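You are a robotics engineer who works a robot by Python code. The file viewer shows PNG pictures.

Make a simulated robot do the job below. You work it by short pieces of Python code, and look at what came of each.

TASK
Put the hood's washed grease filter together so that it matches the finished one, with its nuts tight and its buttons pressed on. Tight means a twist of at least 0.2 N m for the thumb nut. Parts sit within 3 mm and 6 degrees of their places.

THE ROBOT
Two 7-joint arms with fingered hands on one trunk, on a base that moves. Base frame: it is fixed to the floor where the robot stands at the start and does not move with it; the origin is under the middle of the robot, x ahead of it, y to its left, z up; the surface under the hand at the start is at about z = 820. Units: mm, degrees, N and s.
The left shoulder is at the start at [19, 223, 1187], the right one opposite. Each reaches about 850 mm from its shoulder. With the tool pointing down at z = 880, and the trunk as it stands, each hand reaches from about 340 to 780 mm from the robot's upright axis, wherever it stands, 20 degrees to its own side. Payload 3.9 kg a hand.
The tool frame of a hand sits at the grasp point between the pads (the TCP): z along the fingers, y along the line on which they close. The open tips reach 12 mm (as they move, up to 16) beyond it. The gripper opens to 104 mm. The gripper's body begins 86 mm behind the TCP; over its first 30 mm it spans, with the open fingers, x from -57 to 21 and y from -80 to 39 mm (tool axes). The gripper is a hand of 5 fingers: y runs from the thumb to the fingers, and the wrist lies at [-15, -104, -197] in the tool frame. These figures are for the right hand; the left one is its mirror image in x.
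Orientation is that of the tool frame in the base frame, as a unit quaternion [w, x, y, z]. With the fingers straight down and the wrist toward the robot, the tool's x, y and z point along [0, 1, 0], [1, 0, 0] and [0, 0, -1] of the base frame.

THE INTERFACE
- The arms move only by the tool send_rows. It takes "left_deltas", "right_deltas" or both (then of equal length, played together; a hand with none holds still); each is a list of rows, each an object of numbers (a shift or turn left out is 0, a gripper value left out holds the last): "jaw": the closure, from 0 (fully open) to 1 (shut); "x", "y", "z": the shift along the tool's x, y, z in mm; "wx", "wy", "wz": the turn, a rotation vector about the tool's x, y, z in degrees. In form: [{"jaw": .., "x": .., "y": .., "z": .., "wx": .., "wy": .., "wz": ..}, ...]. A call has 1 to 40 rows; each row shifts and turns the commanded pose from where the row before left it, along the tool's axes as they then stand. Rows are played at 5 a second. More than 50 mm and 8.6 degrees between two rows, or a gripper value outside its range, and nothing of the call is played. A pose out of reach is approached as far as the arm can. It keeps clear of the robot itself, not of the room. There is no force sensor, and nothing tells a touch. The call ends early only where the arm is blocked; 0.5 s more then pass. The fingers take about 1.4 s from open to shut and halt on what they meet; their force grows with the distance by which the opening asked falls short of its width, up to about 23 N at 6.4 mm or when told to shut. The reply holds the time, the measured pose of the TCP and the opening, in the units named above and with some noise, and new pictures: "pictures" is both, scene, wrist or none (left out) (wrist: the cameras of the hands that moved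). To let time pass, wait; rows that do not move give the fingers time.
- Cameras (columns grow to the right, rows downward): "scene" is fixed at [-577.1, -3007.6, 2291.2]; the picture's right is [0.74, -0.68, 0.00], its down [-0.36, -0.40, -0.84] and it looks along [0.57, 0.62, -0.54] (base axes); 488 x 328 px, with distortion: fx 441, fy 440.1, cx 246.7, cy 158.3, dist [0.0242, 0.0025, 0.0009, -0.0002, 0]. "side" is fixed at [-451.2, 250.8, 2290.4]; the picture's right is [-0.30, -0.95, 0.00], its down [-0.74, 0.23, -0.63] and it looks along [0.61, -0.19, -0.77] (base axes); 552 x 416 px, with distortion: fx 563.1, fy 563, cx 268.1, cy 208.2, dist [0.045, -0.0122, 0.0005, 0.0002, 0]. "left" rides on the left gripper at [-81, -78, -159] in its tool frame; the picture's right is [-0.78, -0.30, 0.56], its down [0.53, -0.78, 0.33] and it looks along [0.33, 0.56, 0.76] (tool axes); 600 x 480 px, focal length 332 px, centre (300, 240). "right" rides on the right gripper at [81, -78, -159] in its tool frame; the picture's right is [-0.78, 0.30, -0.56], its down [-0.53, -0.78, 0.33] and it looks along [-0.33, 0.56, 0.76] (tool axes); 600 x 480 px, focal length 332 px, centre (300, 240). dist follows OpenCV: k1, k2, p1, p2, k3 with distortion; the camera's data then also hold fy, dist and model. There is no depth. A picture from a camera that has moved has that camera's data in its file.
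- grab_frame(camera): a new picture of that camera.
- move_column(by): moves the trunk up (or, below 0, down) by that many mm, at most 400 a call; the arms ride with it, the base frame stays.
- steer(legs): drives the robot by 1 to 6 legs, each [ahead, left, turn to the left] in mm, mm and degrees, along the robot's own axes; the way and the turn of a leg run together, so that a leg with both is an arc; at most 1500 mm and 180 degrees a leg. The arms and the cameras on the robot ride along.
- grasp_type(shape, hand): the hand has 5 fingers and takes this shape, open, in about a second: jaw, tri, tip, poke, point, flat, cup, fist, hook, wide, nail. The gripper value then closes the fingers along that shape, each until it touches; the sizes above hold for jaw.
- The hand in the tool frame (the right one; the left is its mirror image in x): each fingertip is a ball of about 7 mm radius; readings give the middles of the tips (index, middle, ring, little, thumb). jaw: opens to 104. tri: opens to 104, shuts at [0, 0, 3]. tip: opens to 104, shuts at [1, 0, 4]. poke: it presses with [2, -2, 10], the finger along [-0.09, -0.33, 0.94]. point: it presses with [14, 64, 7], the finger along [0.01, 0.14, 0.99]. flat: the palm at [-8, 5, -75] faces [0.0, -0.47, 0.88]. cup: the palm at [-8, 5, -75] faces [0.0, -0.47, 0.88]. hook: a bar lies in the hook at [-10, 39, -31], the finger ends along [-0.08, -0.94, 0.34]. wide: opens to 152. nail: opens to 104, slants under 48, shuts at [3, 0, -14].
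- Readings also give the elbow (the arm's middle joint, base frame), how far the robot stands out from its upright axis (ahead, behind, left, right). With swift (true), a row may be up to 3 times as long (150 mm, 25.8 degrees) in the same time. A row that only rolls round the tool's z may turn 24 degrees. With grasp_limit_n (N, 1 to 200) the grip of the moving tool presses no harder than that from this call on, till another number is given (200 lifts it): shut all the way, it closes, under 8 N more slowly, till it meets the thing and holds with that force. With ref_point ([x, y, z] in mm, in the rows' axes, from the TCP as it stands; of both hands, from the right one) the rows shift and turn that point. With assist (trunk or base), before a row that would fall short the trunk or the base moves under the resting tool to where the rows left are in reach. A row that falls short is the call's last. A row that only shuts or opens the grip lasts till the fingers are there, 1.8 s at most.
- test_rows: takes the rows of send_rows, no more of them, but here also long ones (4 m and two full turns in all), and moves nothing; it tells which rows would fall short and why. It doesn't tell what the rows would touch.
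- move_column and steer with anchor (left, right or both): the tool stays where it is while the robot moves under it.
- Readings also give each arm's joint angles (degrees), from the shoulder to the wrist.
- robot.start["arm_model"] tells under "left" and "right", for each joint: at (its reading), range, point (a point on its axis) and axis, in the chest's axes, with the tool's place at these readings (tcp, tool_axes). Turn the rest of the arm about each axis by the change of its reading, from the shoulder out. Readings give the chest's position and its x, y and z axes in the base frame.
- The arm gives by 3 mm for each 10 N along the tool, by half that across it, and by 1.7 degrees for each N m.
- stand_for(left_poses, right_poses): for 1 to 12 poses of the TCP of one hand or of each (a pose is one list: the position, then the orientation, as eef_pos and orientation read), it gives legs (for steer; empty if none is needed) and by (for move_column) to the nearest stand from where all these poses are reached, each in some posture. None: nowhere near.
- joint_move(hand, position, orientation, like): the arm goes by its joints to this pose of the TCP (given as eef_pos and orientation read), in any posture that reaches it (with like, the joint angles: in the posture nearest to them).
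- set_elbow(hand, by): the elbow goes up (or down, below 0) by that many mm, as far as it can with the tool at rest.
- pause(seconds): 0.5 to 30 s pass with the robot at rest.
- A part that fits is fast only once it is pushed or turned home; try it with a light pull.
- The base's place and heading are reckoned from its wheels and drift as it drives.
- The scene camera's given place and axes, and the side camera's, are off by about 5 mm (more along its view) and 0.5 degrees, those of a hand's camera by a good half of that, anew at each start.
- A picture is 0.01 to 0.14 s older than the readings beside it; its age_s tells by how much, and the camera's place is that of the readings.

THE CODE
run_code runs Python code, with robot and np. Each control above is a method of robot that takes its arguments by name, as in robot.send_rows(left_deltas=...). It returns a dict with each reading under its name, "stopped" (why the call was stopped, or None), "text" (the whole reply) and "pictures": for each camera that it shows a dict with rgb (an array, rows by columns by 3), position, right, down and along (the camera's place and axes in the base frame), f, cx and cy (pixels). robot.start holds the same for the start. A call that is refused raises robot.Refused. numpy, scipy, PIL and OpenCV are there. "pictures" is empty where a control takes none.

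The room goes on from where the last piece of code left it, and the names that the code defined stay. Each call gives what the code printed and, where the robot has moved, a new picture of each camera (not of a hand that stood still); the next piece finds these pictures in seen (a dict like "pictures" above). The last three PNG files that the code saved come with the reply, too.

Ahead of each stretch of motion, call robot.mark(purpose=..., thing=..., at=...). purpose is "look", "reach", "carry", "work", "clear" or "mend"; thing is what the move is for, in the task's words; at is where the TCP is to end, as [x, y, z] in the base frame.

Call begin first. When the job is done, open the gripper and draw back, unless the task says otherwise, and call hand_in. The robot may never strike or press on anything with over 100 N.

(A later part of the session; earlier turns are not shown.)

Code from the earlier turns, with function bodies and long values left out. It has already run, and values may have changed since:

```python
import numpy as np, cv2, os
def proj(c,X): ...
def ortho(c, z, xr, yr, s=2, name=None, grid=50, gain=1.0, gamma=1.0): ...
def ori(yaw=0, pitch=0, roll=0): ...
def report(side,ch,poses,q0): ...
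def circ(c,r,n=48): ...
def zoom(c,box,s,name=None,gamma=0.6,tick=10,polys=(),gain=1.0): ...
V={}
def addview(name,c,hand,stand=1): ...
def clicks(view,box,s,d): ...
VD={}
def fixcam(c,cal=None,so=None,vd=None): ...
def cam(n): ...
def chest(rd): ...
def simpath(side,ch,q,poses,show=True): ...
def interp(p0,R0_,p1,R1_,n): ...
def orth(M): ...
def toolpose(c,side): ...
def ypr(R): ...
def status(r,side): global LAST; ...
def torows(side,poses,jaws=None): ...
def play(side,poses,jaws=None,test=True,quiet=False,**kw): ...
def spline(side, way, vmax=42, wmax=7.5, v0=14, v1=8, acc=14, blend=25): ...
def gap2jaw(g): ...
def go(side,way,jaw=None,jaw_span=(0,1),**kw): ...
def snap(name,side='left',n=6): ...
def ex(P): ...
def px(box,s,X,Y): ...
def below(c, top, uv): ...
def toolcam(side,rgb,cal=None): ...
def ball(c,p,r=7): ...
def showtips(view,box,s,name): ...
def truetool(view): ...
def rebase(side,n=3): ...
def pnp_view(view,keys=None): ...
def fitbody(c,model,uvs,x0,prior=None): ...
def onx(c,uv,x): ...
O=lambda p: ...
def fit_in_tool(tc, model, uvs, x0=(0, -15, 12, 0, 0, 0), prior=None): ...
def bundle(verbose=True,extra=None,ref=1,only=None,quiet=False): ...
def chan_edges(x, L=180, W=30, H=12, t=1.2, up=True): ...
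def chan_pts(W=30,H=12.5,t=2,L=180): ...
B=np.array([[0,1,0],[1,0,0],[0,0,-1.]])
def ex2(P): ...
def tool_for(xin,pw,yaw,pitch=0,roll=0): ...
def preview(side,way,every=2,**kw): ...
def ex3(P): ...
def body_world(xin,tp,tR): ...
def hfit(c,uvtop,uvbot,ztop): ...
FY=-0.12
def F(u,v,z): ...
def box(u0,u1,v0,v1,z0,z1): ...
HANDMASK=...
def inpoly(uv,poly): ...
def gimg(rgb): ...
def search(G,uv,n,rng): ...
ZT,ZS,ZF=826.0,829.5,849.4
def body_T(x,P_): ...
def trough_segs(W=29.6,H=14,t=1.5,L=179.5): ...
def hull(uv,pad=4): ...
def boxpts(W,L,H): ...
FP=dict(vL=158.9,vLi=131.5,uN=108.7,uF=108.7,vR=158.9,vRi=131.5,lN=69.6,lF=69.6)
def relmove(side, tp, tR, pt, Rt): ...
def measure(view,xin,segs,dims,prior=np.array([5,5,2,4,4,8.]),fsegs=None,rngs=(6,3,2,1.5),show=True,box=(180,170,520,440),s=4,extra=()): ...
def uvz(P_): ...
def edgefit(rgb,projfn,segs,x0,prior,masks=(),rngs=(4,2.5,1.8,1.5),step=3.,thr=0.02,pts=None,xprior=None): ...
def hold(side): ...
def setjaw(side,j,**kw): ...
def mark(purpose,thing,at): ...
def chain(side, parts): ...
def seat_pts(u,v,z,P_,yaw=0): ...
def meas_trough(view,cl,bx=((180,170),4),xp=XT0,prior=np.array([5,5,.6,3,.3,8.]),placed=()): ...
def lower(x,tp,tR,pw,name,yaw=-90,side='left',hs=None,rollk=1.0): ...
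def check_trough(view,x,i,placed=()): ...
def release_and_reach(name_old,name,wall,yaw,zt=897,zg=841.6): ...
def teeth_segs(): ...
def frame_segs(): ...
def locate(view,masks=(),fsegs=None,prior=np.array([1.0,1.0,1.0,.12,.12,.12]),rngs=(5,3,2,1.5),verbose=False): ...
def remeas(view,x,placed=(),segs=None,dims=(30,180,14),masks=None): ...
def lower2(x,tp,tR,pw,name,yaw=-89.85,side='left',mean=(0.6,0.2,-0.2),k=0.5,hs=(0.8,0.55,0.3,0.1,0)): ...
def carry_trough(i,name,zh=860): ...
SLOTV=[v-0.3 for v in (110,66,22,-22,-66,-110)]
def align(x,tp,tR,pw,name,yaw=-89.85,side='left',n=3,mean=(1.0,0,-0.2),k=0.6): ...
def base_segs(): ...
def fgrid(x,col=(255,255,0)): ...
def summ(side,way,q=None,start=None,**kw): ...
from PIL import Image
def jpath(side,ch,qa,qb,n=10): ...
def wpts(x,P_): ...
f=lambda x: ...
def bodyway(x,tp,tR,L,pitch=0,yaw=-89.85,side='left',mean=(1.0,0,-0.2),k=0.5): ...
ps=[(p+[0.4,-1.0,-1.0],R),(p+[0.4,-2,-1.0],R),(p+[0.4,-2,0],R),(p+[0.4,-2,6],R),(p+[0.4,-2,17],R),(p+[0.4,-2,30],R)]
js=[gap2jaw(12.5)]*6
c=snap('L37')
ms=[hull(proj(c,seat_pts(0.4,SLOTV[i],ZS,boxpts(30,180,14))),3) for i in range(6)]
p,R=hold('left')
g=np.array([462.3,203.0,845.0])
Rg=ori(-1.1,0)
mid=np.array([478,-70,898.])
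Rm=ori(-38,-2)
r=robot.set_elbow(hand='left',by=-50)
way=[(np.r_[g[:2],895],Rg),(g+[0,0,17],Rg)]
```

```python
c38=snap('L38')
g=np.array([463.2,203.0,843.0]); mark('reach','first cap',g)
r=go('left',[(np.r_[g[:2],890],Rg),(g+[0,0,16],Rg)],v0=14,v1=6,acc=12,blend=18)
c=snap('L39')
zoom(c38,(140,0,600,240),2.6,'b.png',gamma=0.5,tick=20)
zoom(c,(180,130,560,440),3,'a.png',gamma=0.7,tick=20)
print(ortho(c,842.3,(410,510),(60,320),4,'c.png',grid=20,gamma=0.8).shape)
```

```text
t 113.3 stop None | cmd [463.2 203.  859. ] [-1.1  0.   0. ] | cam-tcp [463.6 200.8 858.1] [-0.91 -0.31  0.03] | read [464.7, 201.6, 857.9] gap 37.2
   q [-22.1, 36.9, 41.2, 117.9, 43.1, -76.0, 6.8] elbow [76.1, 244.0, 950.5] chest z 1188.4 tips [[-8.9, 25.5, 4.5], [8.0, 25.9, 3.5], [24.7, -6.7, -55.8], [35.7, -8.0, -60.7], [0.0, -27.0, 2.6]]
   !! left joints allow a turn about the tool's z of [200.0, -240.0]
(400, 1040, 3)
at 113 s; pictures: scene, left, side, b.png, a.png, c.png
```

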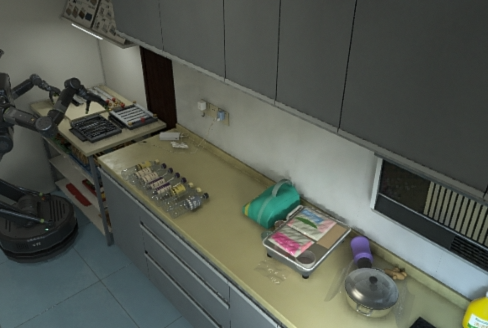

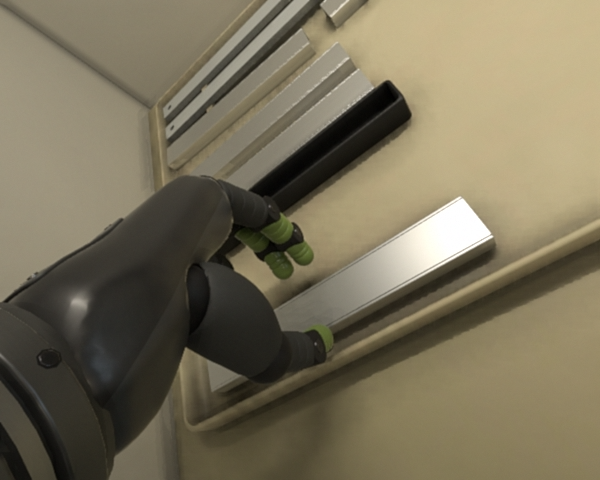

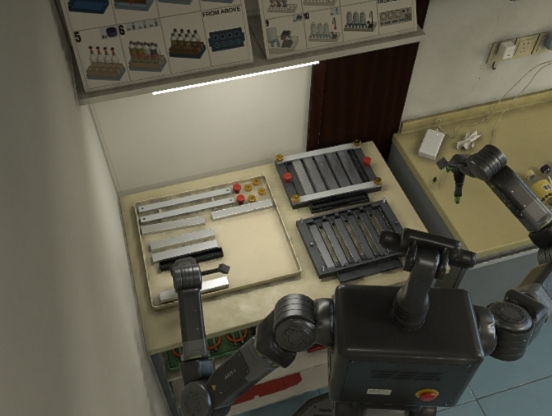

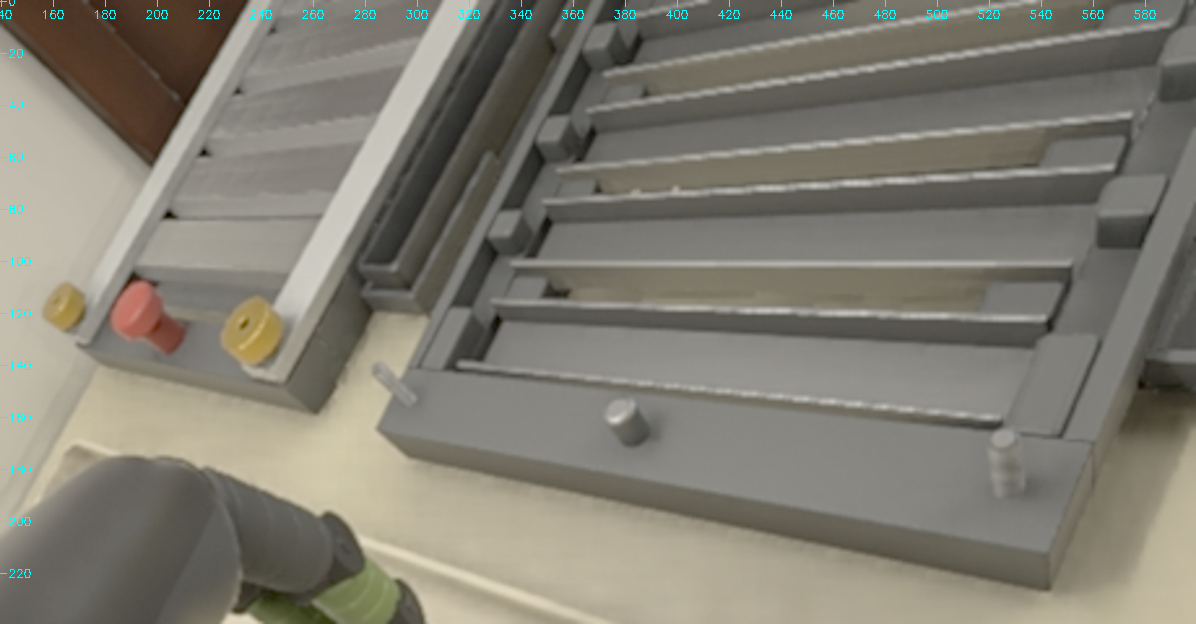

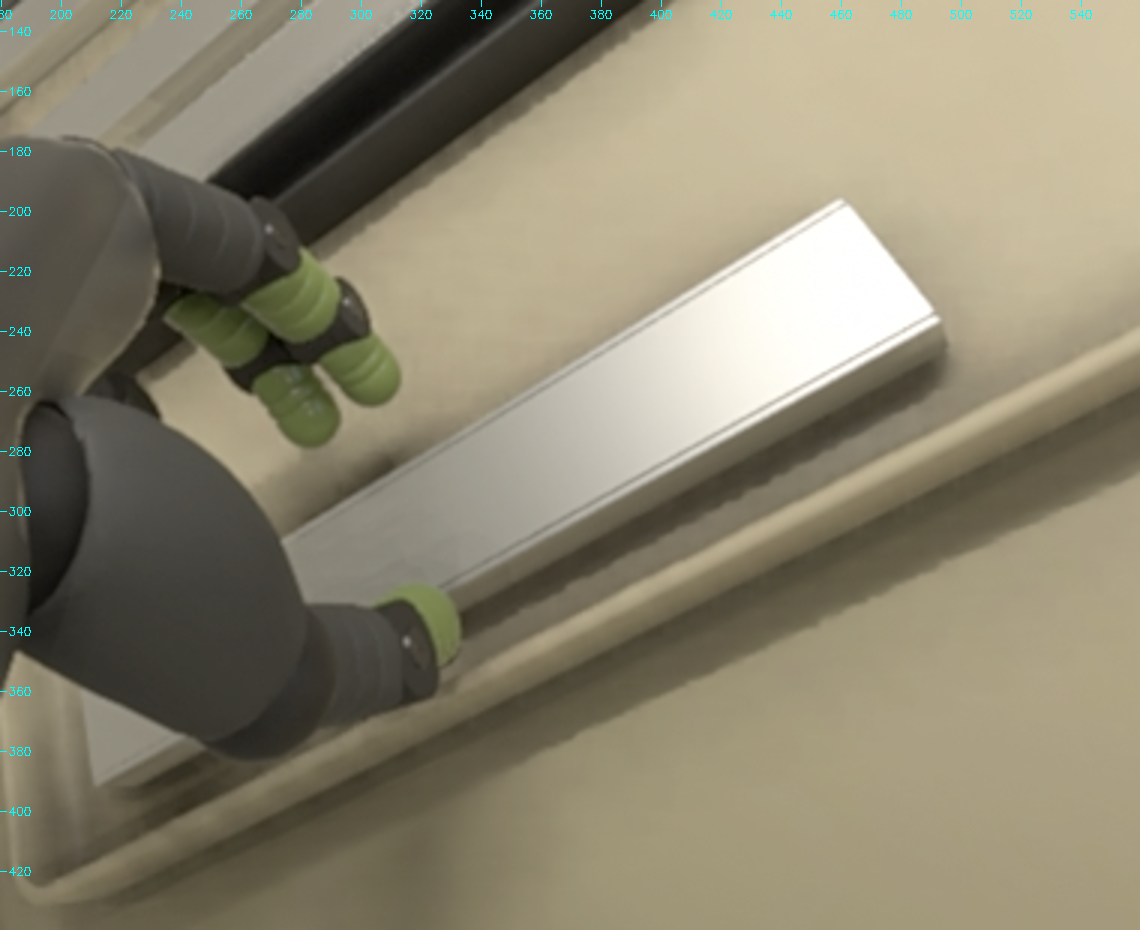

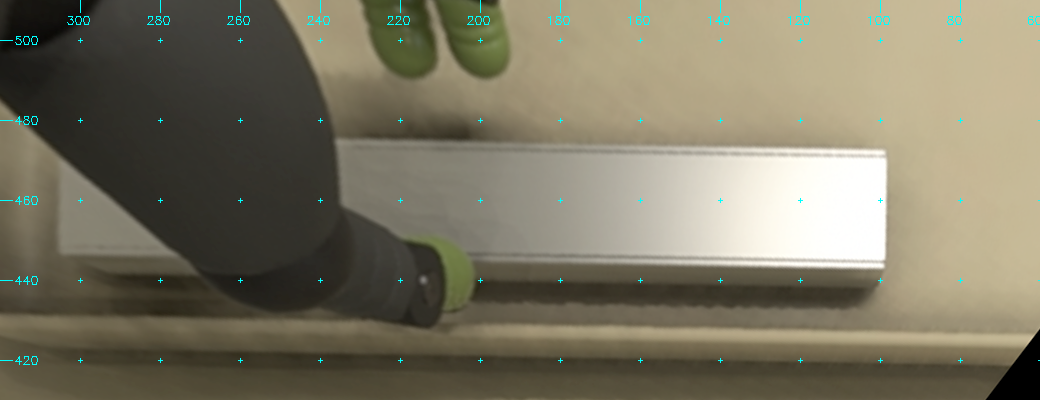

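```python
CAPV=[87.6,43.6,-0.4,-44.4,-88.4]; ZC=838.0
g=np.array([462.8,204.0,843.4]); mark('reach','first cap',g)
r=go('left',[(g,ori(-1.2,0))],v0=7,v1=3,acc=3,quiet=True)
snap('L40')
r=setjaw('left',1.0,grasp_limit_n=15)
c=snap('L41')
a=zoom(cam('L40'),(180,170,540,420),3,None,gamma=0.7,tick=20); b=zoom(c,(180,170,540,420),3,None,gamma=0.7,tick=20)
Image.fromarray(np.vstack([a,b])).save('a.png')
```

```text
t 115.7 stop None | cmd [462.8 204.  843.4] [-1.2  0.   0. ] | cam-tcp [463.8 200.4 841.6] [-0.95 -0.33  0.09] | read [464.5, 203.0, 841.1] gap 23.7
   q [-22.4, 35.6, 39.9, 116.3, 42.0, -73.5, 5.7] elbow [70.3, 237.9, 942.1] chest z 1188.4 tips [[-7.8, 19.2, 4.2], [8.6, 20.0, 3.8], [25.0, -7.9, -61.2], [35.7, -8.4, -65.9], [0.3, -19.8, 3.1]]
   !! left joints allow a turn about the tool's z of [190.0, -240.0]
at 116 s; pictures: scene, left, side, a.png
```

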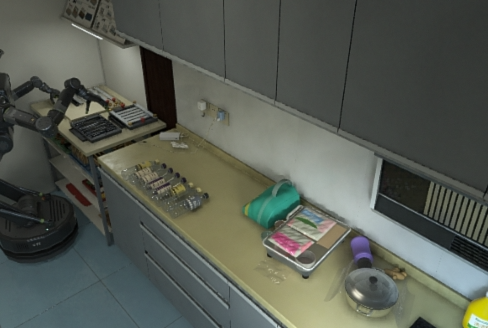

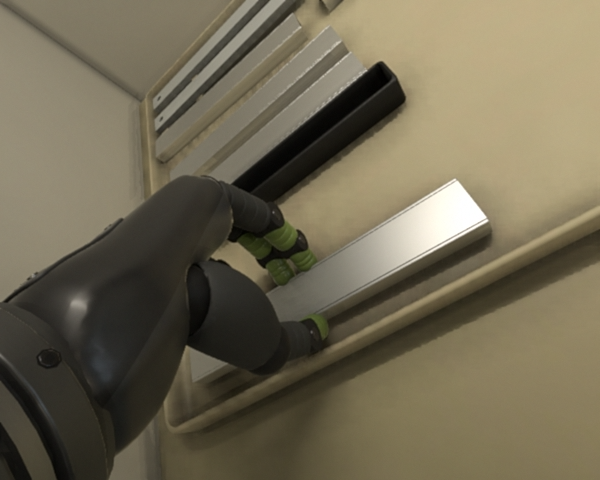

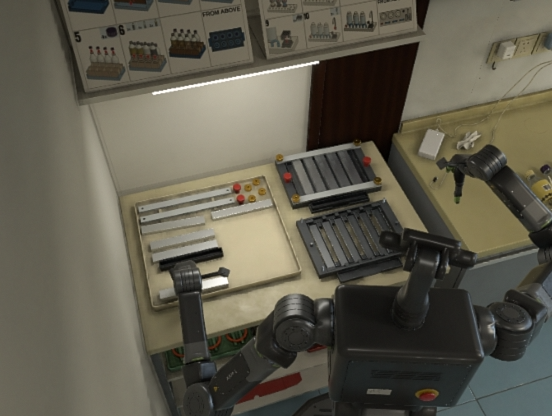

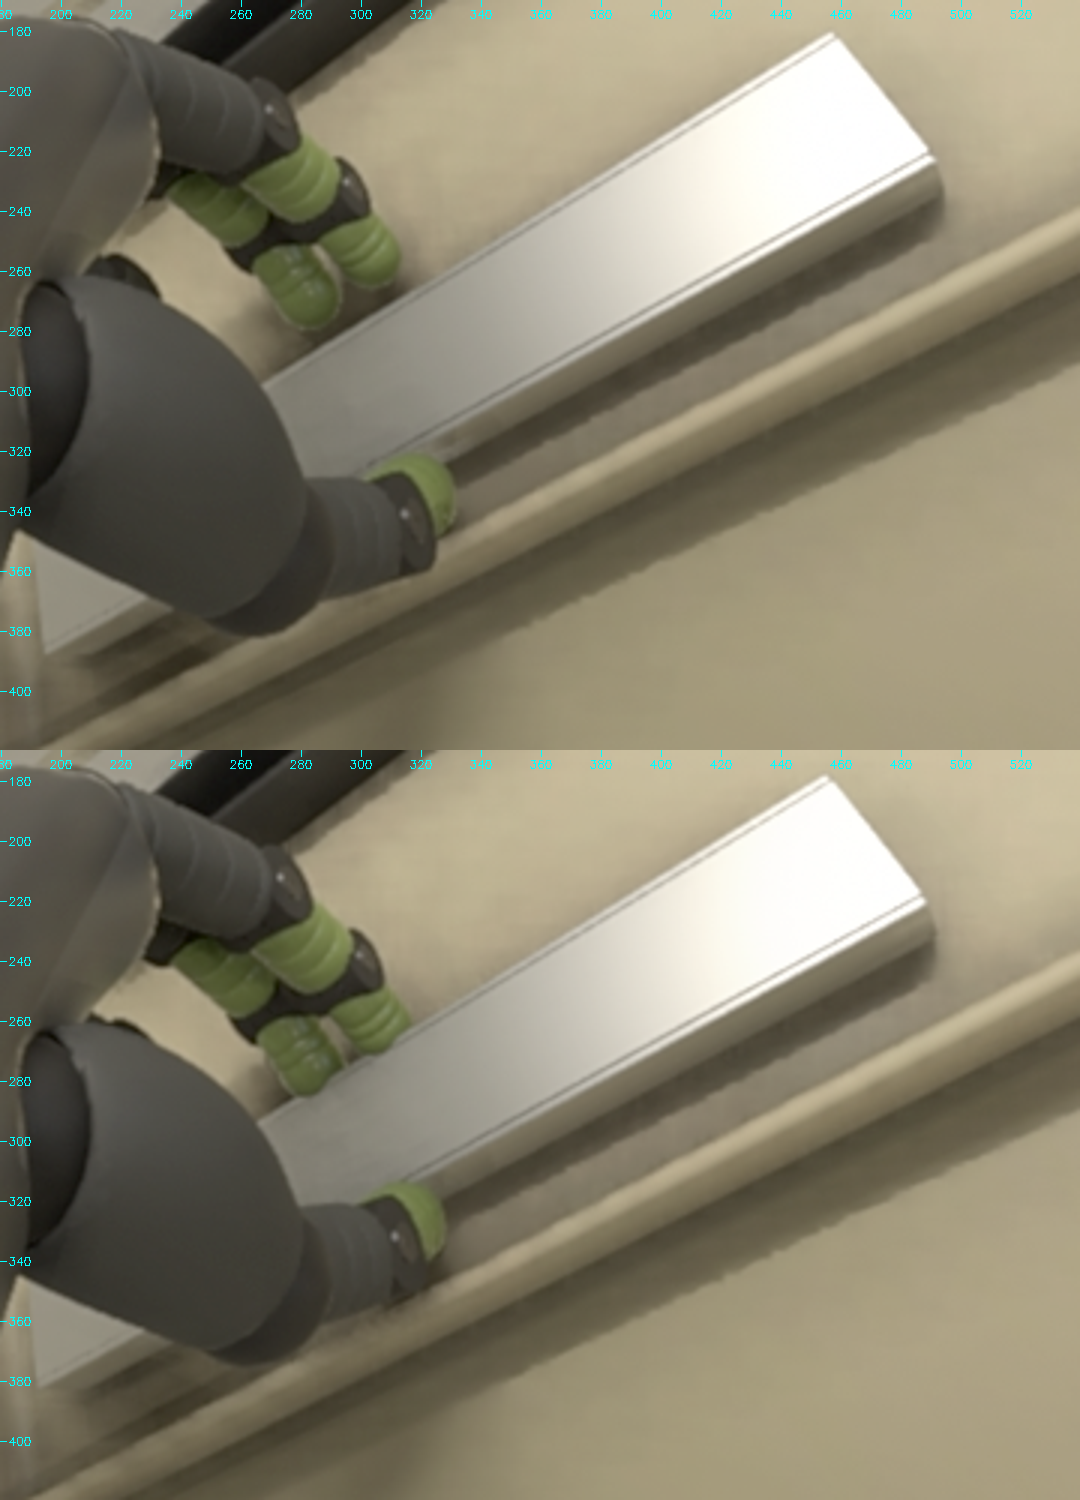

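```python
XC0=np.array([0,0,13.,0,0,0])
def carry_cap(i,name,zh=862,x0=None,drag=0):
    p,R=hold('left'); pt,Rt=tool_for(XC0 if x0 is None else x0,F(1.0,CAPV[i],zh),-89.85+FY); pt=pt+[0.8,0.2,-0.2]
    mark('carry',name,pt)
    way=[(np.r_[p[:2],905],R),(np.r_[pt[:2],905],Rt),(pt,Rt)]
    summ('left',way)
    return go('left',way,v0=6,acc=10,v1=6,blend=25)
r=carry_cap(0,'first cap')
c=snap('L42')
zoom(c,(170,130,560,440),3,'a.png',gamma=0.55,tick=20)
```

```text
rows 16 max y 263.0 end [327.  75. 970.] clear wall,table,chest [ 47.  55. 103.] jm 20.0 err 0.0 [ 42.  26. -32.  91.  65. -82. -35.]
t 120.5 stop None | cmd [ 499.1 -244.9  874.8] [-90.   0.   0.] | cam-tcp [ 498.2 -244.3  873.4] [-89.84   0.29   0.2 ] | read [499.0, -244.6, 873.5] gap 24.3
   q [40.9, 25.7, -31.2, 92.4, 63.9, -83.2, -35.1] elbow [323.7, 71.0, 965.6] chest z 1187.8 tips [[-7.8, 19.2, 4.2], [8.6, 20.0, 3.8], [24.5, -5.0, -65.7], [37.1, -4.8, -70.6], [0.3, -19.8, 3.1]]
   !! left joints allow a turn about the tool's z of [140.0, -130.0]
at 120 s; pictures: scene, left, side, a.png
```

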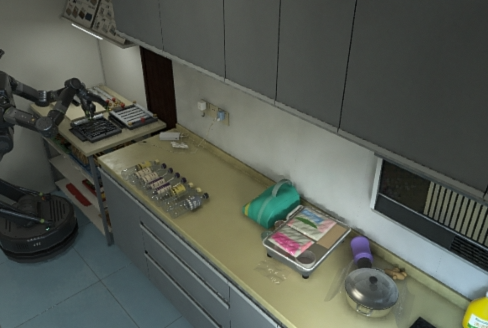

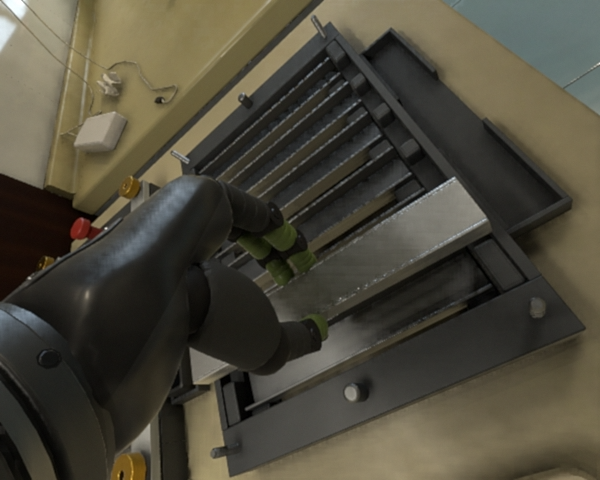

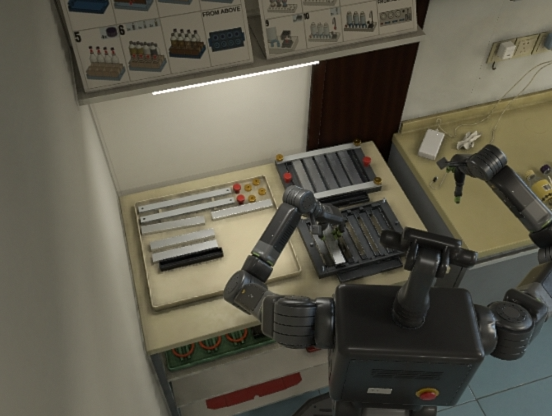

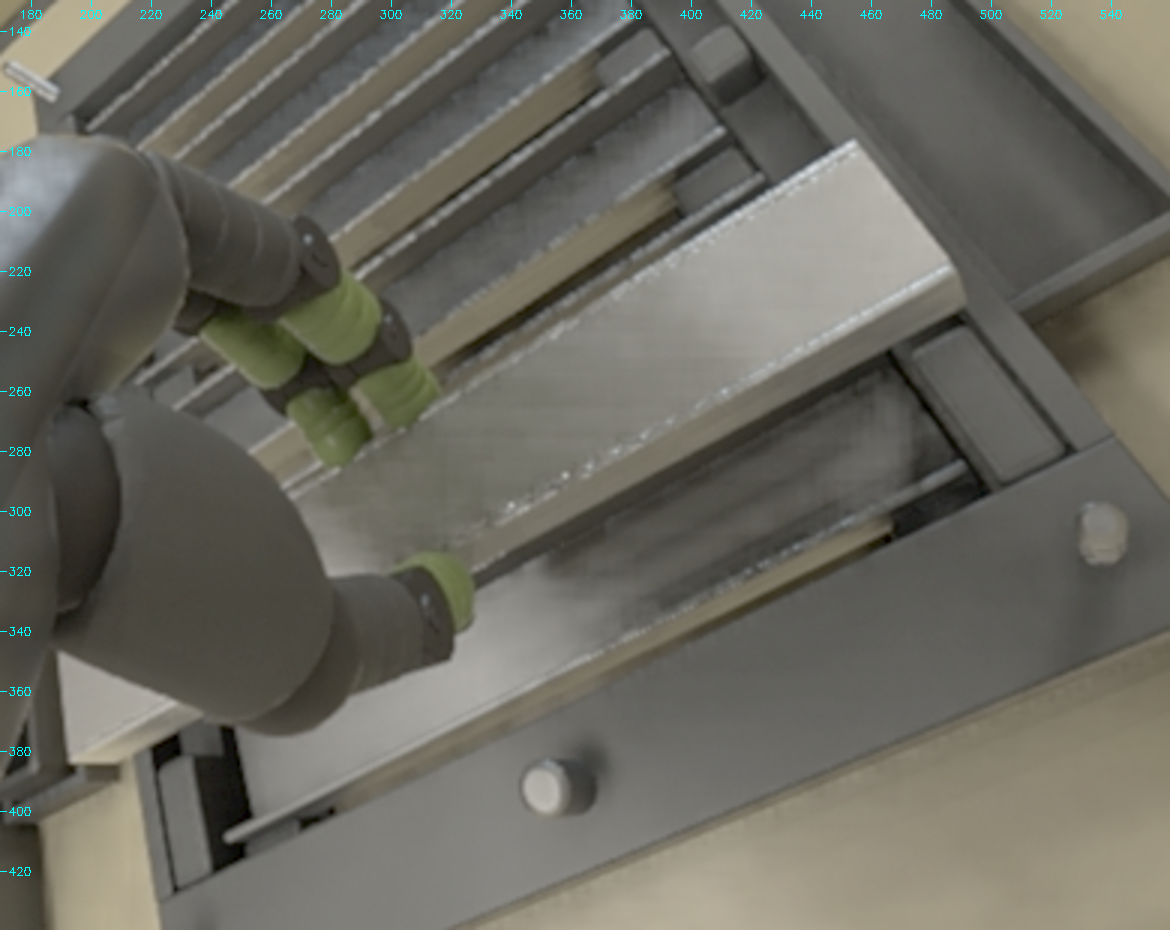

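```python
def cap_segs(W=29.6,H=14,L=205.7):
    l=L/2
    return [([W/2,-l+2,H],[W/2,l-2,H]),([-W/2,-l+2,0],[-W/2,l-2,0]),([-W/2+2,-l,H],[W/2-2,-l,H]),([-W/2+2,l,H],[W/2-2,l,H]),([-W/2,-l,1.5],[-W/2,-l,H-1.5]),([-W/2,l,1.5],[-W/2,l,H-1.5]),([-W/2,-l+2,H],[-W/2,l-2,H])]
CSEG=cap_segs()
HM_CAP=np.array([(0,290),(60,255),(120,218),(168,180),(200,172),(225,180),(262,200),(284,215),(300,234),(312,250),(320,262),(305,277),(284,289),(268,294),(279,312),(282,318),(312,311),(326,316),(331,334),(322,352),(288,364),(274,376),(255,378),(228,367),(189,349),(165,402),(120,455),(112,480),(0,480)],np.float32)
HM_TRI=HANDMASK['left']; HANDMASK['left']=HM_CAP
def frame_segs2():
    p=FP
    out=[(F(-106,p['vL'],ZF),F(106,p['vL'],ZF)),(F(-88,p['vLi'],ZF),F(88,p['vLi'],ZF)),(F(-p['uN'],112,ZF),F(-p['uN'],157,ZF)),(F(-p['uN'],-157,ZF),F(-p['uN'],-112,ZF)),
            (F(-90,-p['vR'],ZF),F(90,-p['vR'],ZF)),(F(-p['uN'],-100,ZF),F(-p['uN'],100,ZF))]
    for v in (66,22,-22,-66):
        for o in (-6.55,5.05): out.append((F(-101,v+o,848.0),F(-93.5,v+o,848.0)))
    return out
print(FP)
def meas_cap(view,xp=XC0,placed=(),prior=np.array([3,3,.8,3,.5,2.]),rngs=(6,3,2,1.5),show=True,segs=None):
    tc=toolcam('left',V[view]['rgb']); segs=segs or CSEG
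    x,info=edgefit(tc['rgb'],lambda x,P_:proj(tc,body_T(x,P_)),segs,xp,prior,[HANDMASK['left']],step=2,rngs=rngs); print('in hand',x.round(2),info)
    ms=[hull(proj(tc,body_T(x,boxpts(30,206,14))))]+[hull(proj(cam(view),seat_pts(0.3,CAPV[i],ZC,boxpts(30,206,14))),3) for i in placed]
    tp,tR=locate(view,ms,fsegs=frame_segs2,verbose=True); pw,a=body_world(x,tp,tR); print('body',uvz(pw),a.round(2))
    if show:
        pol=[(body_T(x,s_)@tR.T+tp,(255,0,0)) for s_ in segs]+[(np.array(s_),(0,255,0)) for s_ in frame_segs2()]
        pol+=[(np.array([F(u,-130,ZF),F(u,130,ZF)]),(255,255,0)) for u in (-103.3,103.3,109)]
        zoom(cam(view),(170,10,600,480),2.8,'a.png',gamma=0.55,polys=pol,tick=20)
    return x,tp,tR
tc=toolcam('left',V['L41']['rgb'])
print(edgefit(tc['rgb'],lambda x,P_:proj(tc,body_T(x,P_)),CSEG,XC0,np.array([3,3,3,3,3,3.]),[HM_CAP],step=2,rngs=(6,3,2,1.5)))
xc,tp,tR=meas_cap('L42')
```

```text
{'vL': np.float64(159.7568895175349), 'vLi': np.float64(131.80234518000285), 'uN': np.float64(109.06895424918837), 'uF': np.float64(109.1771419886787), 'vR': np.float64(159.3084328394163), 'vRi': np.float64(134.0480551572866), 'lN': np.float64(69.35550151509376), 'lF': np.float64(70.89812332587012)}
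(array([-0.52659331, -0.45424279, 12.78027632,  0.52222888,  0.20108668,
        1.18785618]), [(42, -0.0), (61, 0.08), (12, -0.1), (10, -0.01), (5, 0.17), (1, -0.47), (62, 0.0)])
in hand [-0.34 -1.47 10.82 -0.3  -1.1   1.36] [(42, -0.13), (61, 0.11), (12, -0.19), (10, 0.04), (5, 0.31), (5, -0.09), (53, 0.04)]
cam [ 1.02  0.59  0.54 -0.44  0.07 -0.01] [(61, 0.49), (67, -1.07), (16, -0.05), (18, -0.04), (69, 0.06), (75, -0.01), (0, None), (0, None), (3, 0.06), (3, 0.06), (3, 0.08), (3, 0.08), (3, -0.35), (3, 0.06)] 
 tool [ 497.4 -245.2  872.6] [-9.006e+01 -9.000e-02  1.300e-01] cmd-true [1.7 0.3 2.2]
body [-2.1000e-01  8.8980e+01  8.6181e+02] [-91.42  -0.39  -0.97]
at 120 s; pictures: a.png
```

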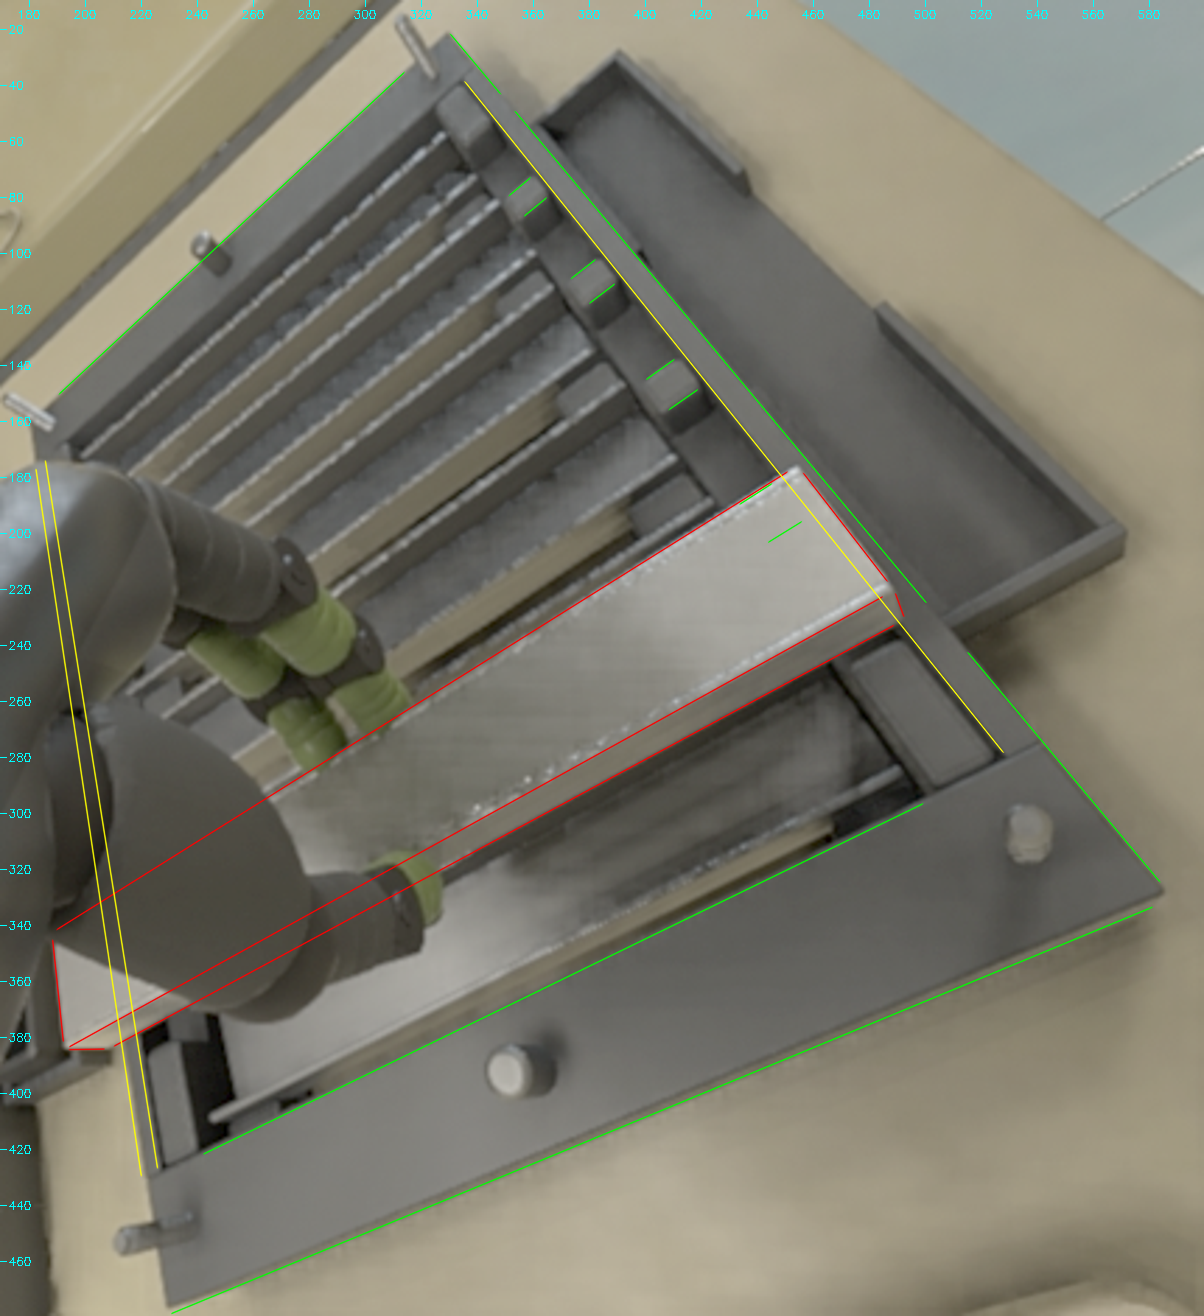

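```python
CAMV=[170]
def frame_segs2():
    p=FP; zl=826.0 if CAMV[0]>160 else ZF
    out=[(F(-106,p['vL']-0.3,zl),F(106,p['vL']-0.3,zl)),(F(-88,p['vLi'],ZF),F(88,p['vLi'],ZF)),(F(-p['uN'],112,ZF),F(-p['uN'],157,ZF)),(F(-p['uN'],-157,ZF),F(-p['uN'],-112,ZF)),
            (F(-90,-p['vR'],ZF),F(90,-p['vR'],ZF)),(F(-p['uN'],-100,ZF),F(-p['uN'],100,ZF)),(F(p['uF'],-100,ZF),F(p['uF'],157,ZF))]
    for v in (66,22,-22,-66):
        for o in (-6.55,5.05): out.append((F(-101,v+o,848.0),F(-93.5,v+o,848.0)))
    return out
CAMV[0]=uvz(cam('L42')['position'])[1]; print(CAMV)
VD.pop('L42',None)
xc,tp,tR=meas_cap('L42',xp=np.array([-0.5,-0.4,12.8,0.4,0.1,1.2]),prior=np.array([2,2,.3,1.,.15,2.]),rngs=(3,2,1.5))
c=cam('L42')
zoom(c,(200,370,260,480),8,'b.png',gamma=0.5,polys=[(np.array([F(u,60,ZF),F(u,130,ZF)]),(255,255,0)) for u in (103.3,109.2)])
zoom(c,(400,120,560,300),6,'c.png',gamma=0.5,polys=[(np.array([F(u,-60,ZF),F(u,130,ZF)]),(255,255,0)) for u in (-103.3,)])
```

```text
[np.float64(171.57)]
in hand [-0.39 -1.22 11.34 -0.4  -0.73  1.2 ] [(42, -0.37), (61, 0.24), (12, -0.18), (10, 0.01), (5, 0.27), (5, -0.09), (55, 0.08)]
cam [ 0.08  0.35 -0.71 -0.3  -0.03 -0.08] [(84, -0.09), (68, -0.09), (16, -0.03), (18, -0.09), (68, 0.09), (75, 0.01), (22, -0.13), (0, None), (0, None), (3, 0.06), (3, 0.11), (3, 0.03), (3, 0.03), (3, -0.42), (3, 0.0)] 
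 tool [ 497.5 -244.4  873.9] [-90.07   0.1    0.13] cmd-true [ 1.5 -0.5  0.9]
body [-1.1000e-01  8.9500e+01  8.6258e+02] [-91.27  -0.3   -0.6 ]
at 120 s; pictures: a.png, b.png, c.png
```

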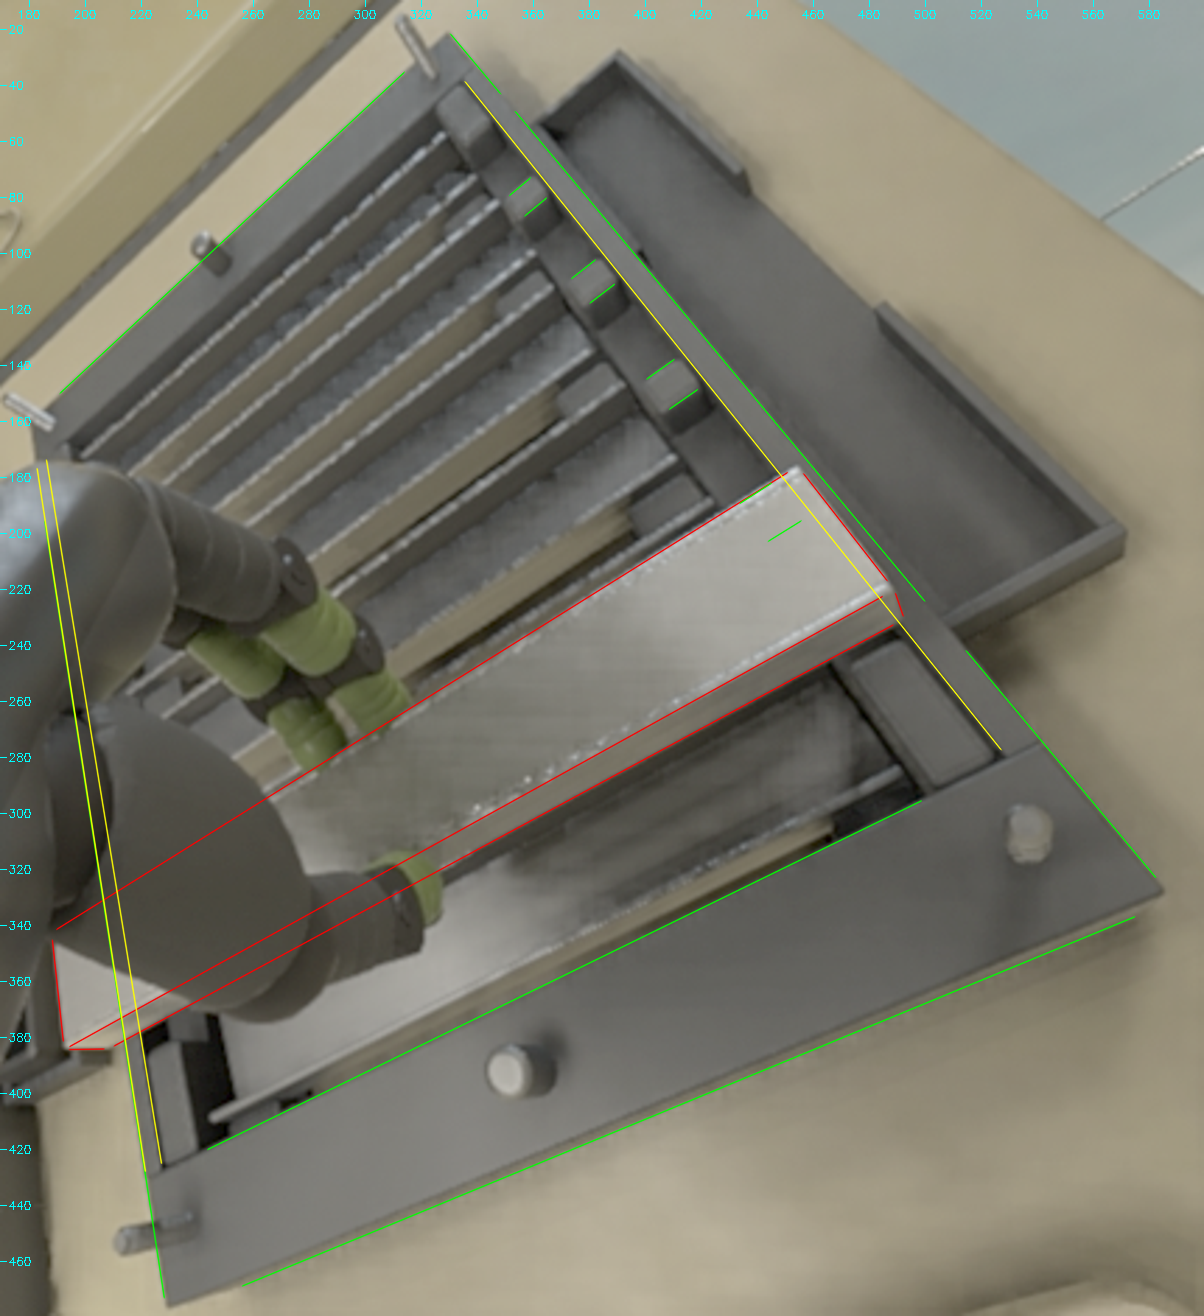

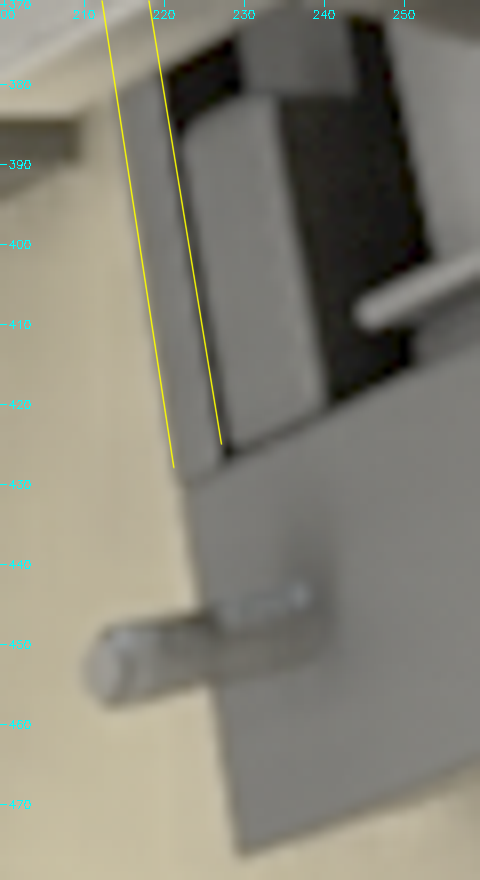

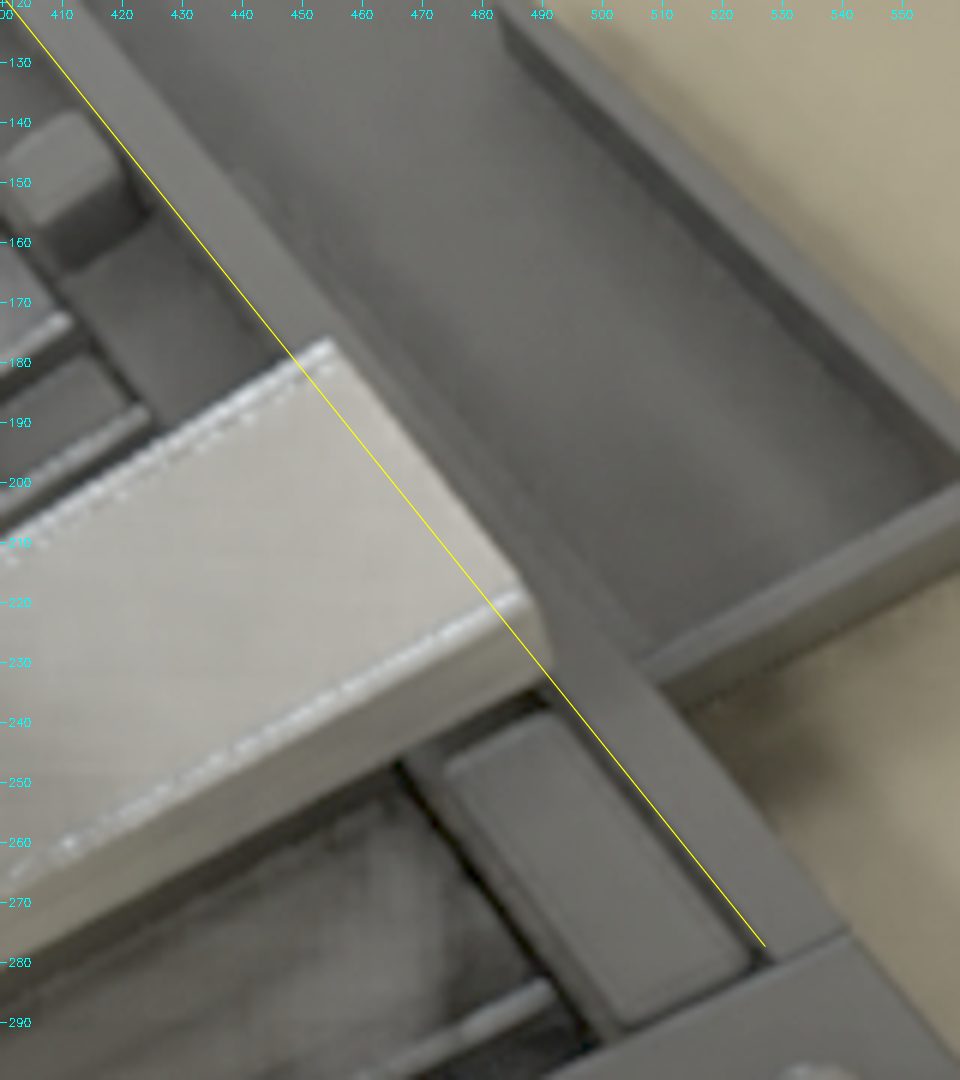

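```python
def cap_path(v,zend=838.6):
    L=[(1.5,v,860,1.5),(2.5,v,856,3.2),(2.5,v,852,3.6),(2.2,v,849.6,3.6),(0.4,v,849.3,3.6),(-1.1,v,849,3.4),(-1.1,v,846,1.8),(-0.9,v,843.5,0.4)]
    if zend<842: L+=[(-0.2,v,(843.5+zend)/2,0)]
    return L+[(0.2,v,zend,0)]
xc=(xc+np.array([-0.5,-0.45,12.8,0.5,0.2,1.19]))/2*np.array([1,1,1,1,1,1.])
print(xc)
ps=bodyway(xc,tp,tR,cap_path(87.7),mean=(1.1,-0.2,0.6))
for p,R in ps: print(p.round(1),ypr(R).round(1))
mark('carry','first cap',ps[-1][0])
r=play('left',ps)
c=snap('L43'); CAMV[0]=uvz(c['position'])[1]
xc2,tp,tR=meas_cap('L43',xp=xc,prior=np.array([2,2,.3,1.,.3,2.]),rngs=(3,2,1.5),show=False)
zoom(cam('L43'),(170,130,560,440),3,'a.png',gamma=0.55,tick=20,polys=[(seat_pts(0.2,87.7,ZC,s_),(0,128,255)) for s_ in CSEG[:1]+CSEG[2:4]+CSEG[6:]])
```

```text
[-0.44713377 -0.8332904  12.07127132  0.05119929 -0.26748815  1.19465829]
[ 500.2 -246.1  872.8] [-88.7  -0.2   1.6]
[ 500.8 -246.2  868.8] [-88.7  -0.2   3.3]
[ 500.8 -246.2  864.8] [-88.7  -0.2   3.7]
[ 500.5 -246.2  862.4] [-88.7  -0.2   3.7]
[ 498.7 -246.1  862.1] [-88.7  -0.2   3.7]
[ 497.2 -246.1  861.8] [-88.7  -0.2   3.5]
[ 497.5 -246.1  858.8] [-88.7  -0.2   1.9]
[ 498.  -246.1  856.3] [-88.7  -0.2   0.5]
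[ 498.8 -246.1  853.9] [-88.7  -0.2   0.1]
[ 499.2 -246.1  851.4] [-88.7  -0.2   0.1]
t 122.9 stop None | cmd [ 499.2 -246.1  851.4] [-88.7  -0.2   0.1] | cam-tcp [ 499.3 -246.5  852.6] [-88.88  -0.14   0.45] | read [497.8, -246.4, 850.7] gap 24.3
   q [38.9, 25.4, -31.7, 91.2, 62.3, -80.1, -36.0] elbow [318.4, 76.7, 956.6] chest z 1187.8 tips [[-7.8, 19.2, 4.2], [9.3, 19.1, 2.8], [24.5, -5.0, -65.7], [37.1, -4.8, -70.6], [0.3, -19.8, 3.1]]
   !! left joints allow a turn about the tool's z of [140.0, -130.0]
in hand [-0.26 -1.43 10.78 -0.96 -0.61  1.33] [(42, -0.2), (56, 0.14), (12, -0.05), (10, 0.02), (2, 0.39), (3, -0.35), (62, 0.08)]
cam [-0.08 -2.64 -1.99  0.51 -0.03 -0.64] [(70, -0.32), (64, 0.23), (17, -0.22), (13, 0.03), (69, 0.19), (78, 0.02), (11, 0.1), (3, -0.01), (0, None), (3, -0.03), (3, -0.21), (3, -0.14), (3, -0.1), (3, -0.17), (3, 0.18)] 
 tool [ 498.3 -246.   854.9] [-89.08   0.49   0.94] cmd-true [ 0.9 -0.2 -3.5]
body [  0.89  88.23 844.14] [-90.43  -0.45   0.33]
at 123 s; pictures: scene, left, side, a.png
```

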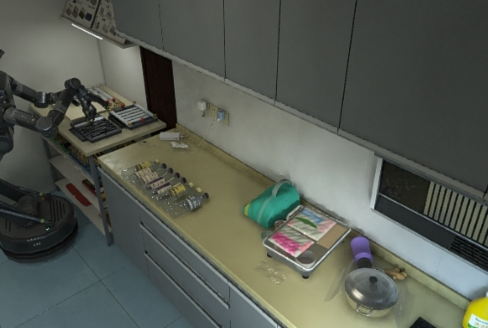

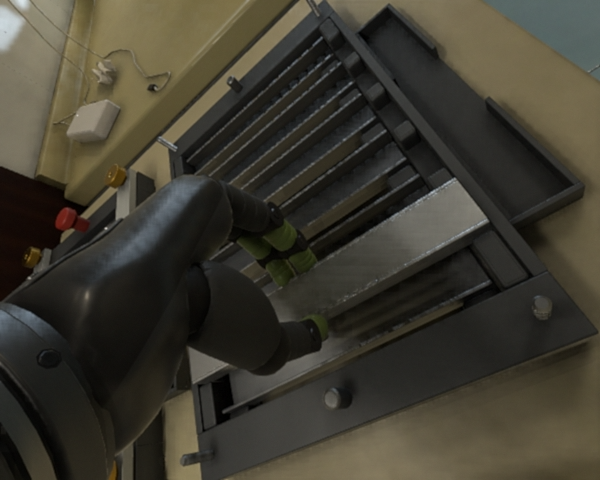

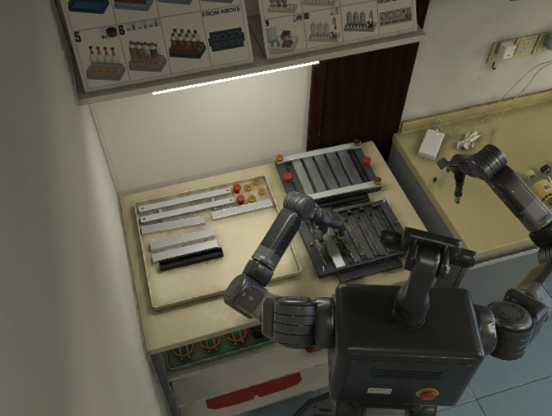

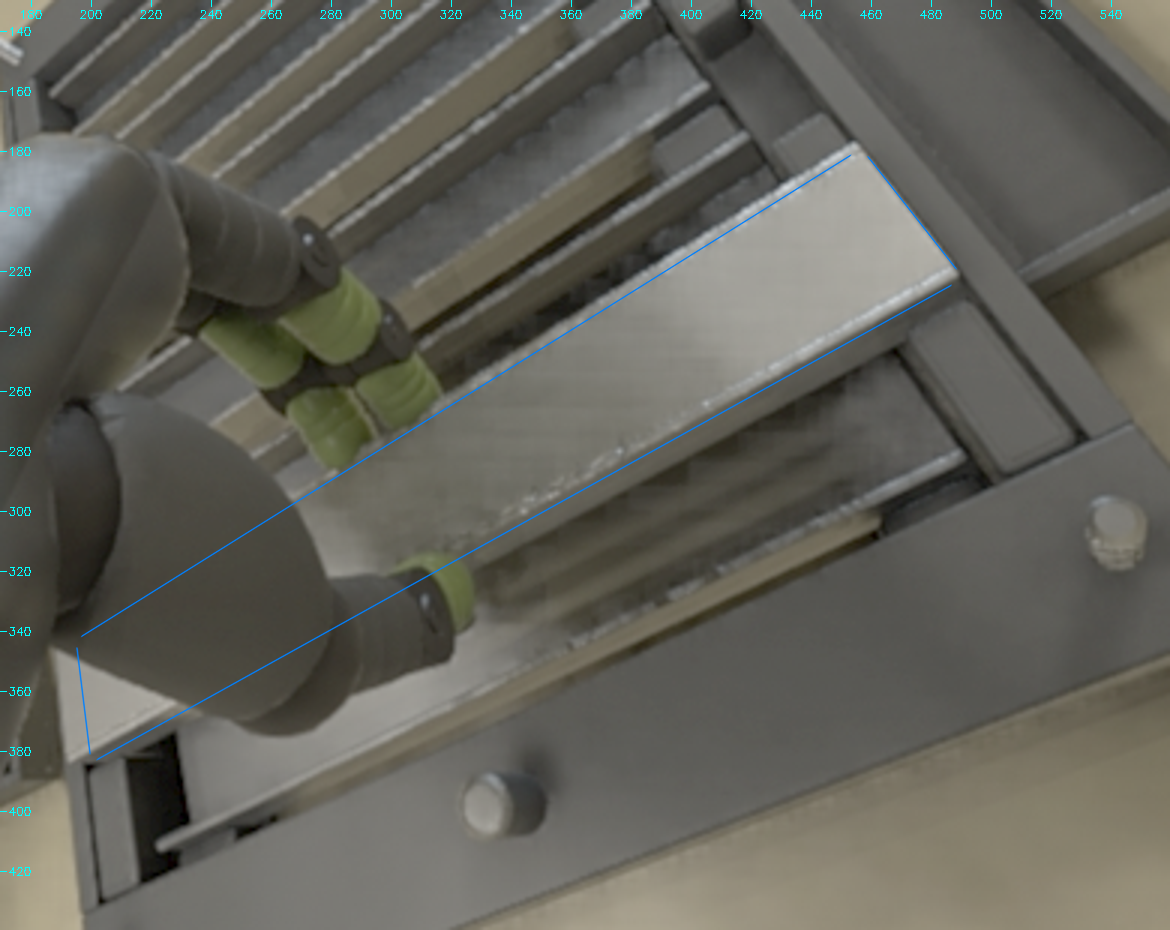

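```python
p,R=hold('left'); mark('carry','first cap',p+[0,0,-4])
r=play('left',[(p+[-0.2,0,-2.2],R),(p+[-0.3,0,-4],R)],quiet=True)
p,R=hold('left'); mark('clear','first cap',p+[0,0,28])
ps,js=chain('left',[('jaw',gap2jaw(38)),('way',[(p+[0,0,28],R)],dict(v0=8,v1=14))]); r=play('left',ps,js)
c=snap('L44'); CAMV[0]=uvz(c['position'])[1]
HM_38=np.array([(0,290),(60,255),(120,218),(168,180),(200,172),(225,178),(274,195),(290,218),(304,228),(316,250),(314,264),(296,268),(290,281),(272,281),(268,290),(283,328),(305,330),(322,321),(336,334),(326,364),(288,374),(270,386),(250,384),(228,370),(186,350),(165,402),(120,455),(112,480),(0,480)],np.float32)
HANDMASK['left']=HM_38
tp,tR=locate('L44',[hull(proj(c,seat_pts(0.3,CAPV[0],ZC,boxpts(30,206,14))),3)],fsegs=frame_segs2,verbose=True)
def fit_cap_world(view,i,prior=np.array([1,1,3,.5,2,1.])):
    c=cam(view)
    f=lambda x,P_:proj(c,(np.array(P_,float)@B)@ori(-90+FY+x[3],x[4],x[5]).T+F(x[0],CAPV[i]+x[1],ZC+x[2]))
    sg=[CSEG[0],CSEG[2],CSEG[3],CSEG[6],([-14.8,-85,0],[-14.8,85,0])]
    x,info=edgefit(c['rgb'],f,sg,np.zeros(6),prior,[HANDMASK['left']],step=2,rngs=(4,2.5,1.5)); print('cap',i,'du dv dz yaw pitch roll',x.round(2),info); return x
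fit_cap_world('L44',0)
zoom(cam('L44'),(170,130,560,440),3,'a.png',gamma=0.55,tick=20,polys=[(seat_pts(0.2,87.7,ZC,s_),(0,128,255)) for s_ in CSEG[:1]+CSEG[2:4]+CSEG[6:]])
```

```text
t 125.6 stop None | cmd [ 498.9 -246.1  875.4] [-88.7  -0.2   0.1] | cam-tcp [ 498.4 -246.5  874.3] [-8.868e+01  2.000e-02  4.600e-01] | read [499.0, -246.5, 875.1] gap 37.5
   q [40.4, 25.0, -30.3, 93.2, 62.4, -83.4, -34.0] elbow [323.5, 71.6, 961.9] chest z 1187.5 tips [[-9.2, 26.2, 4.1], [8.5, 26.1, 4.5], [24.9, -7.3, -55.6], [36.3, -7.7, -61.9], [0.4, -27.2, 2.7]]
   !! left joints allow a turn about the tool's z of [150.0, -130.0]
cam [-0.37 -0.3  -1.17 -0.3  -0.13 -0.1 ] [(67, -0.19), (59, 0.09), (17, -0.03), (18, -0.13), (68, 0.12), (77, 0.08), (27, -0.29), (3, 0.18), (0, None), (3, -0.0), (3, 0.04), (3, 0.03), (3, 0.1), (3, -0.46), (3, -0.03)] 
 tool [ 497.4 -247.   875.5] [-88.96  -0.11   0.32] cmd-true [ 1.5  0.9 -0.1]
cap 0 du dv dz yaw pitch roll [ 0.11  0.14  0.78 -0.2  -0.96 -1.02] [(69, -0.07), (12, 0.04), (6, -0.01), (60, 0.01), (46, 0.03)]
at 126 s; pictures: scene, left, side, a.png
```

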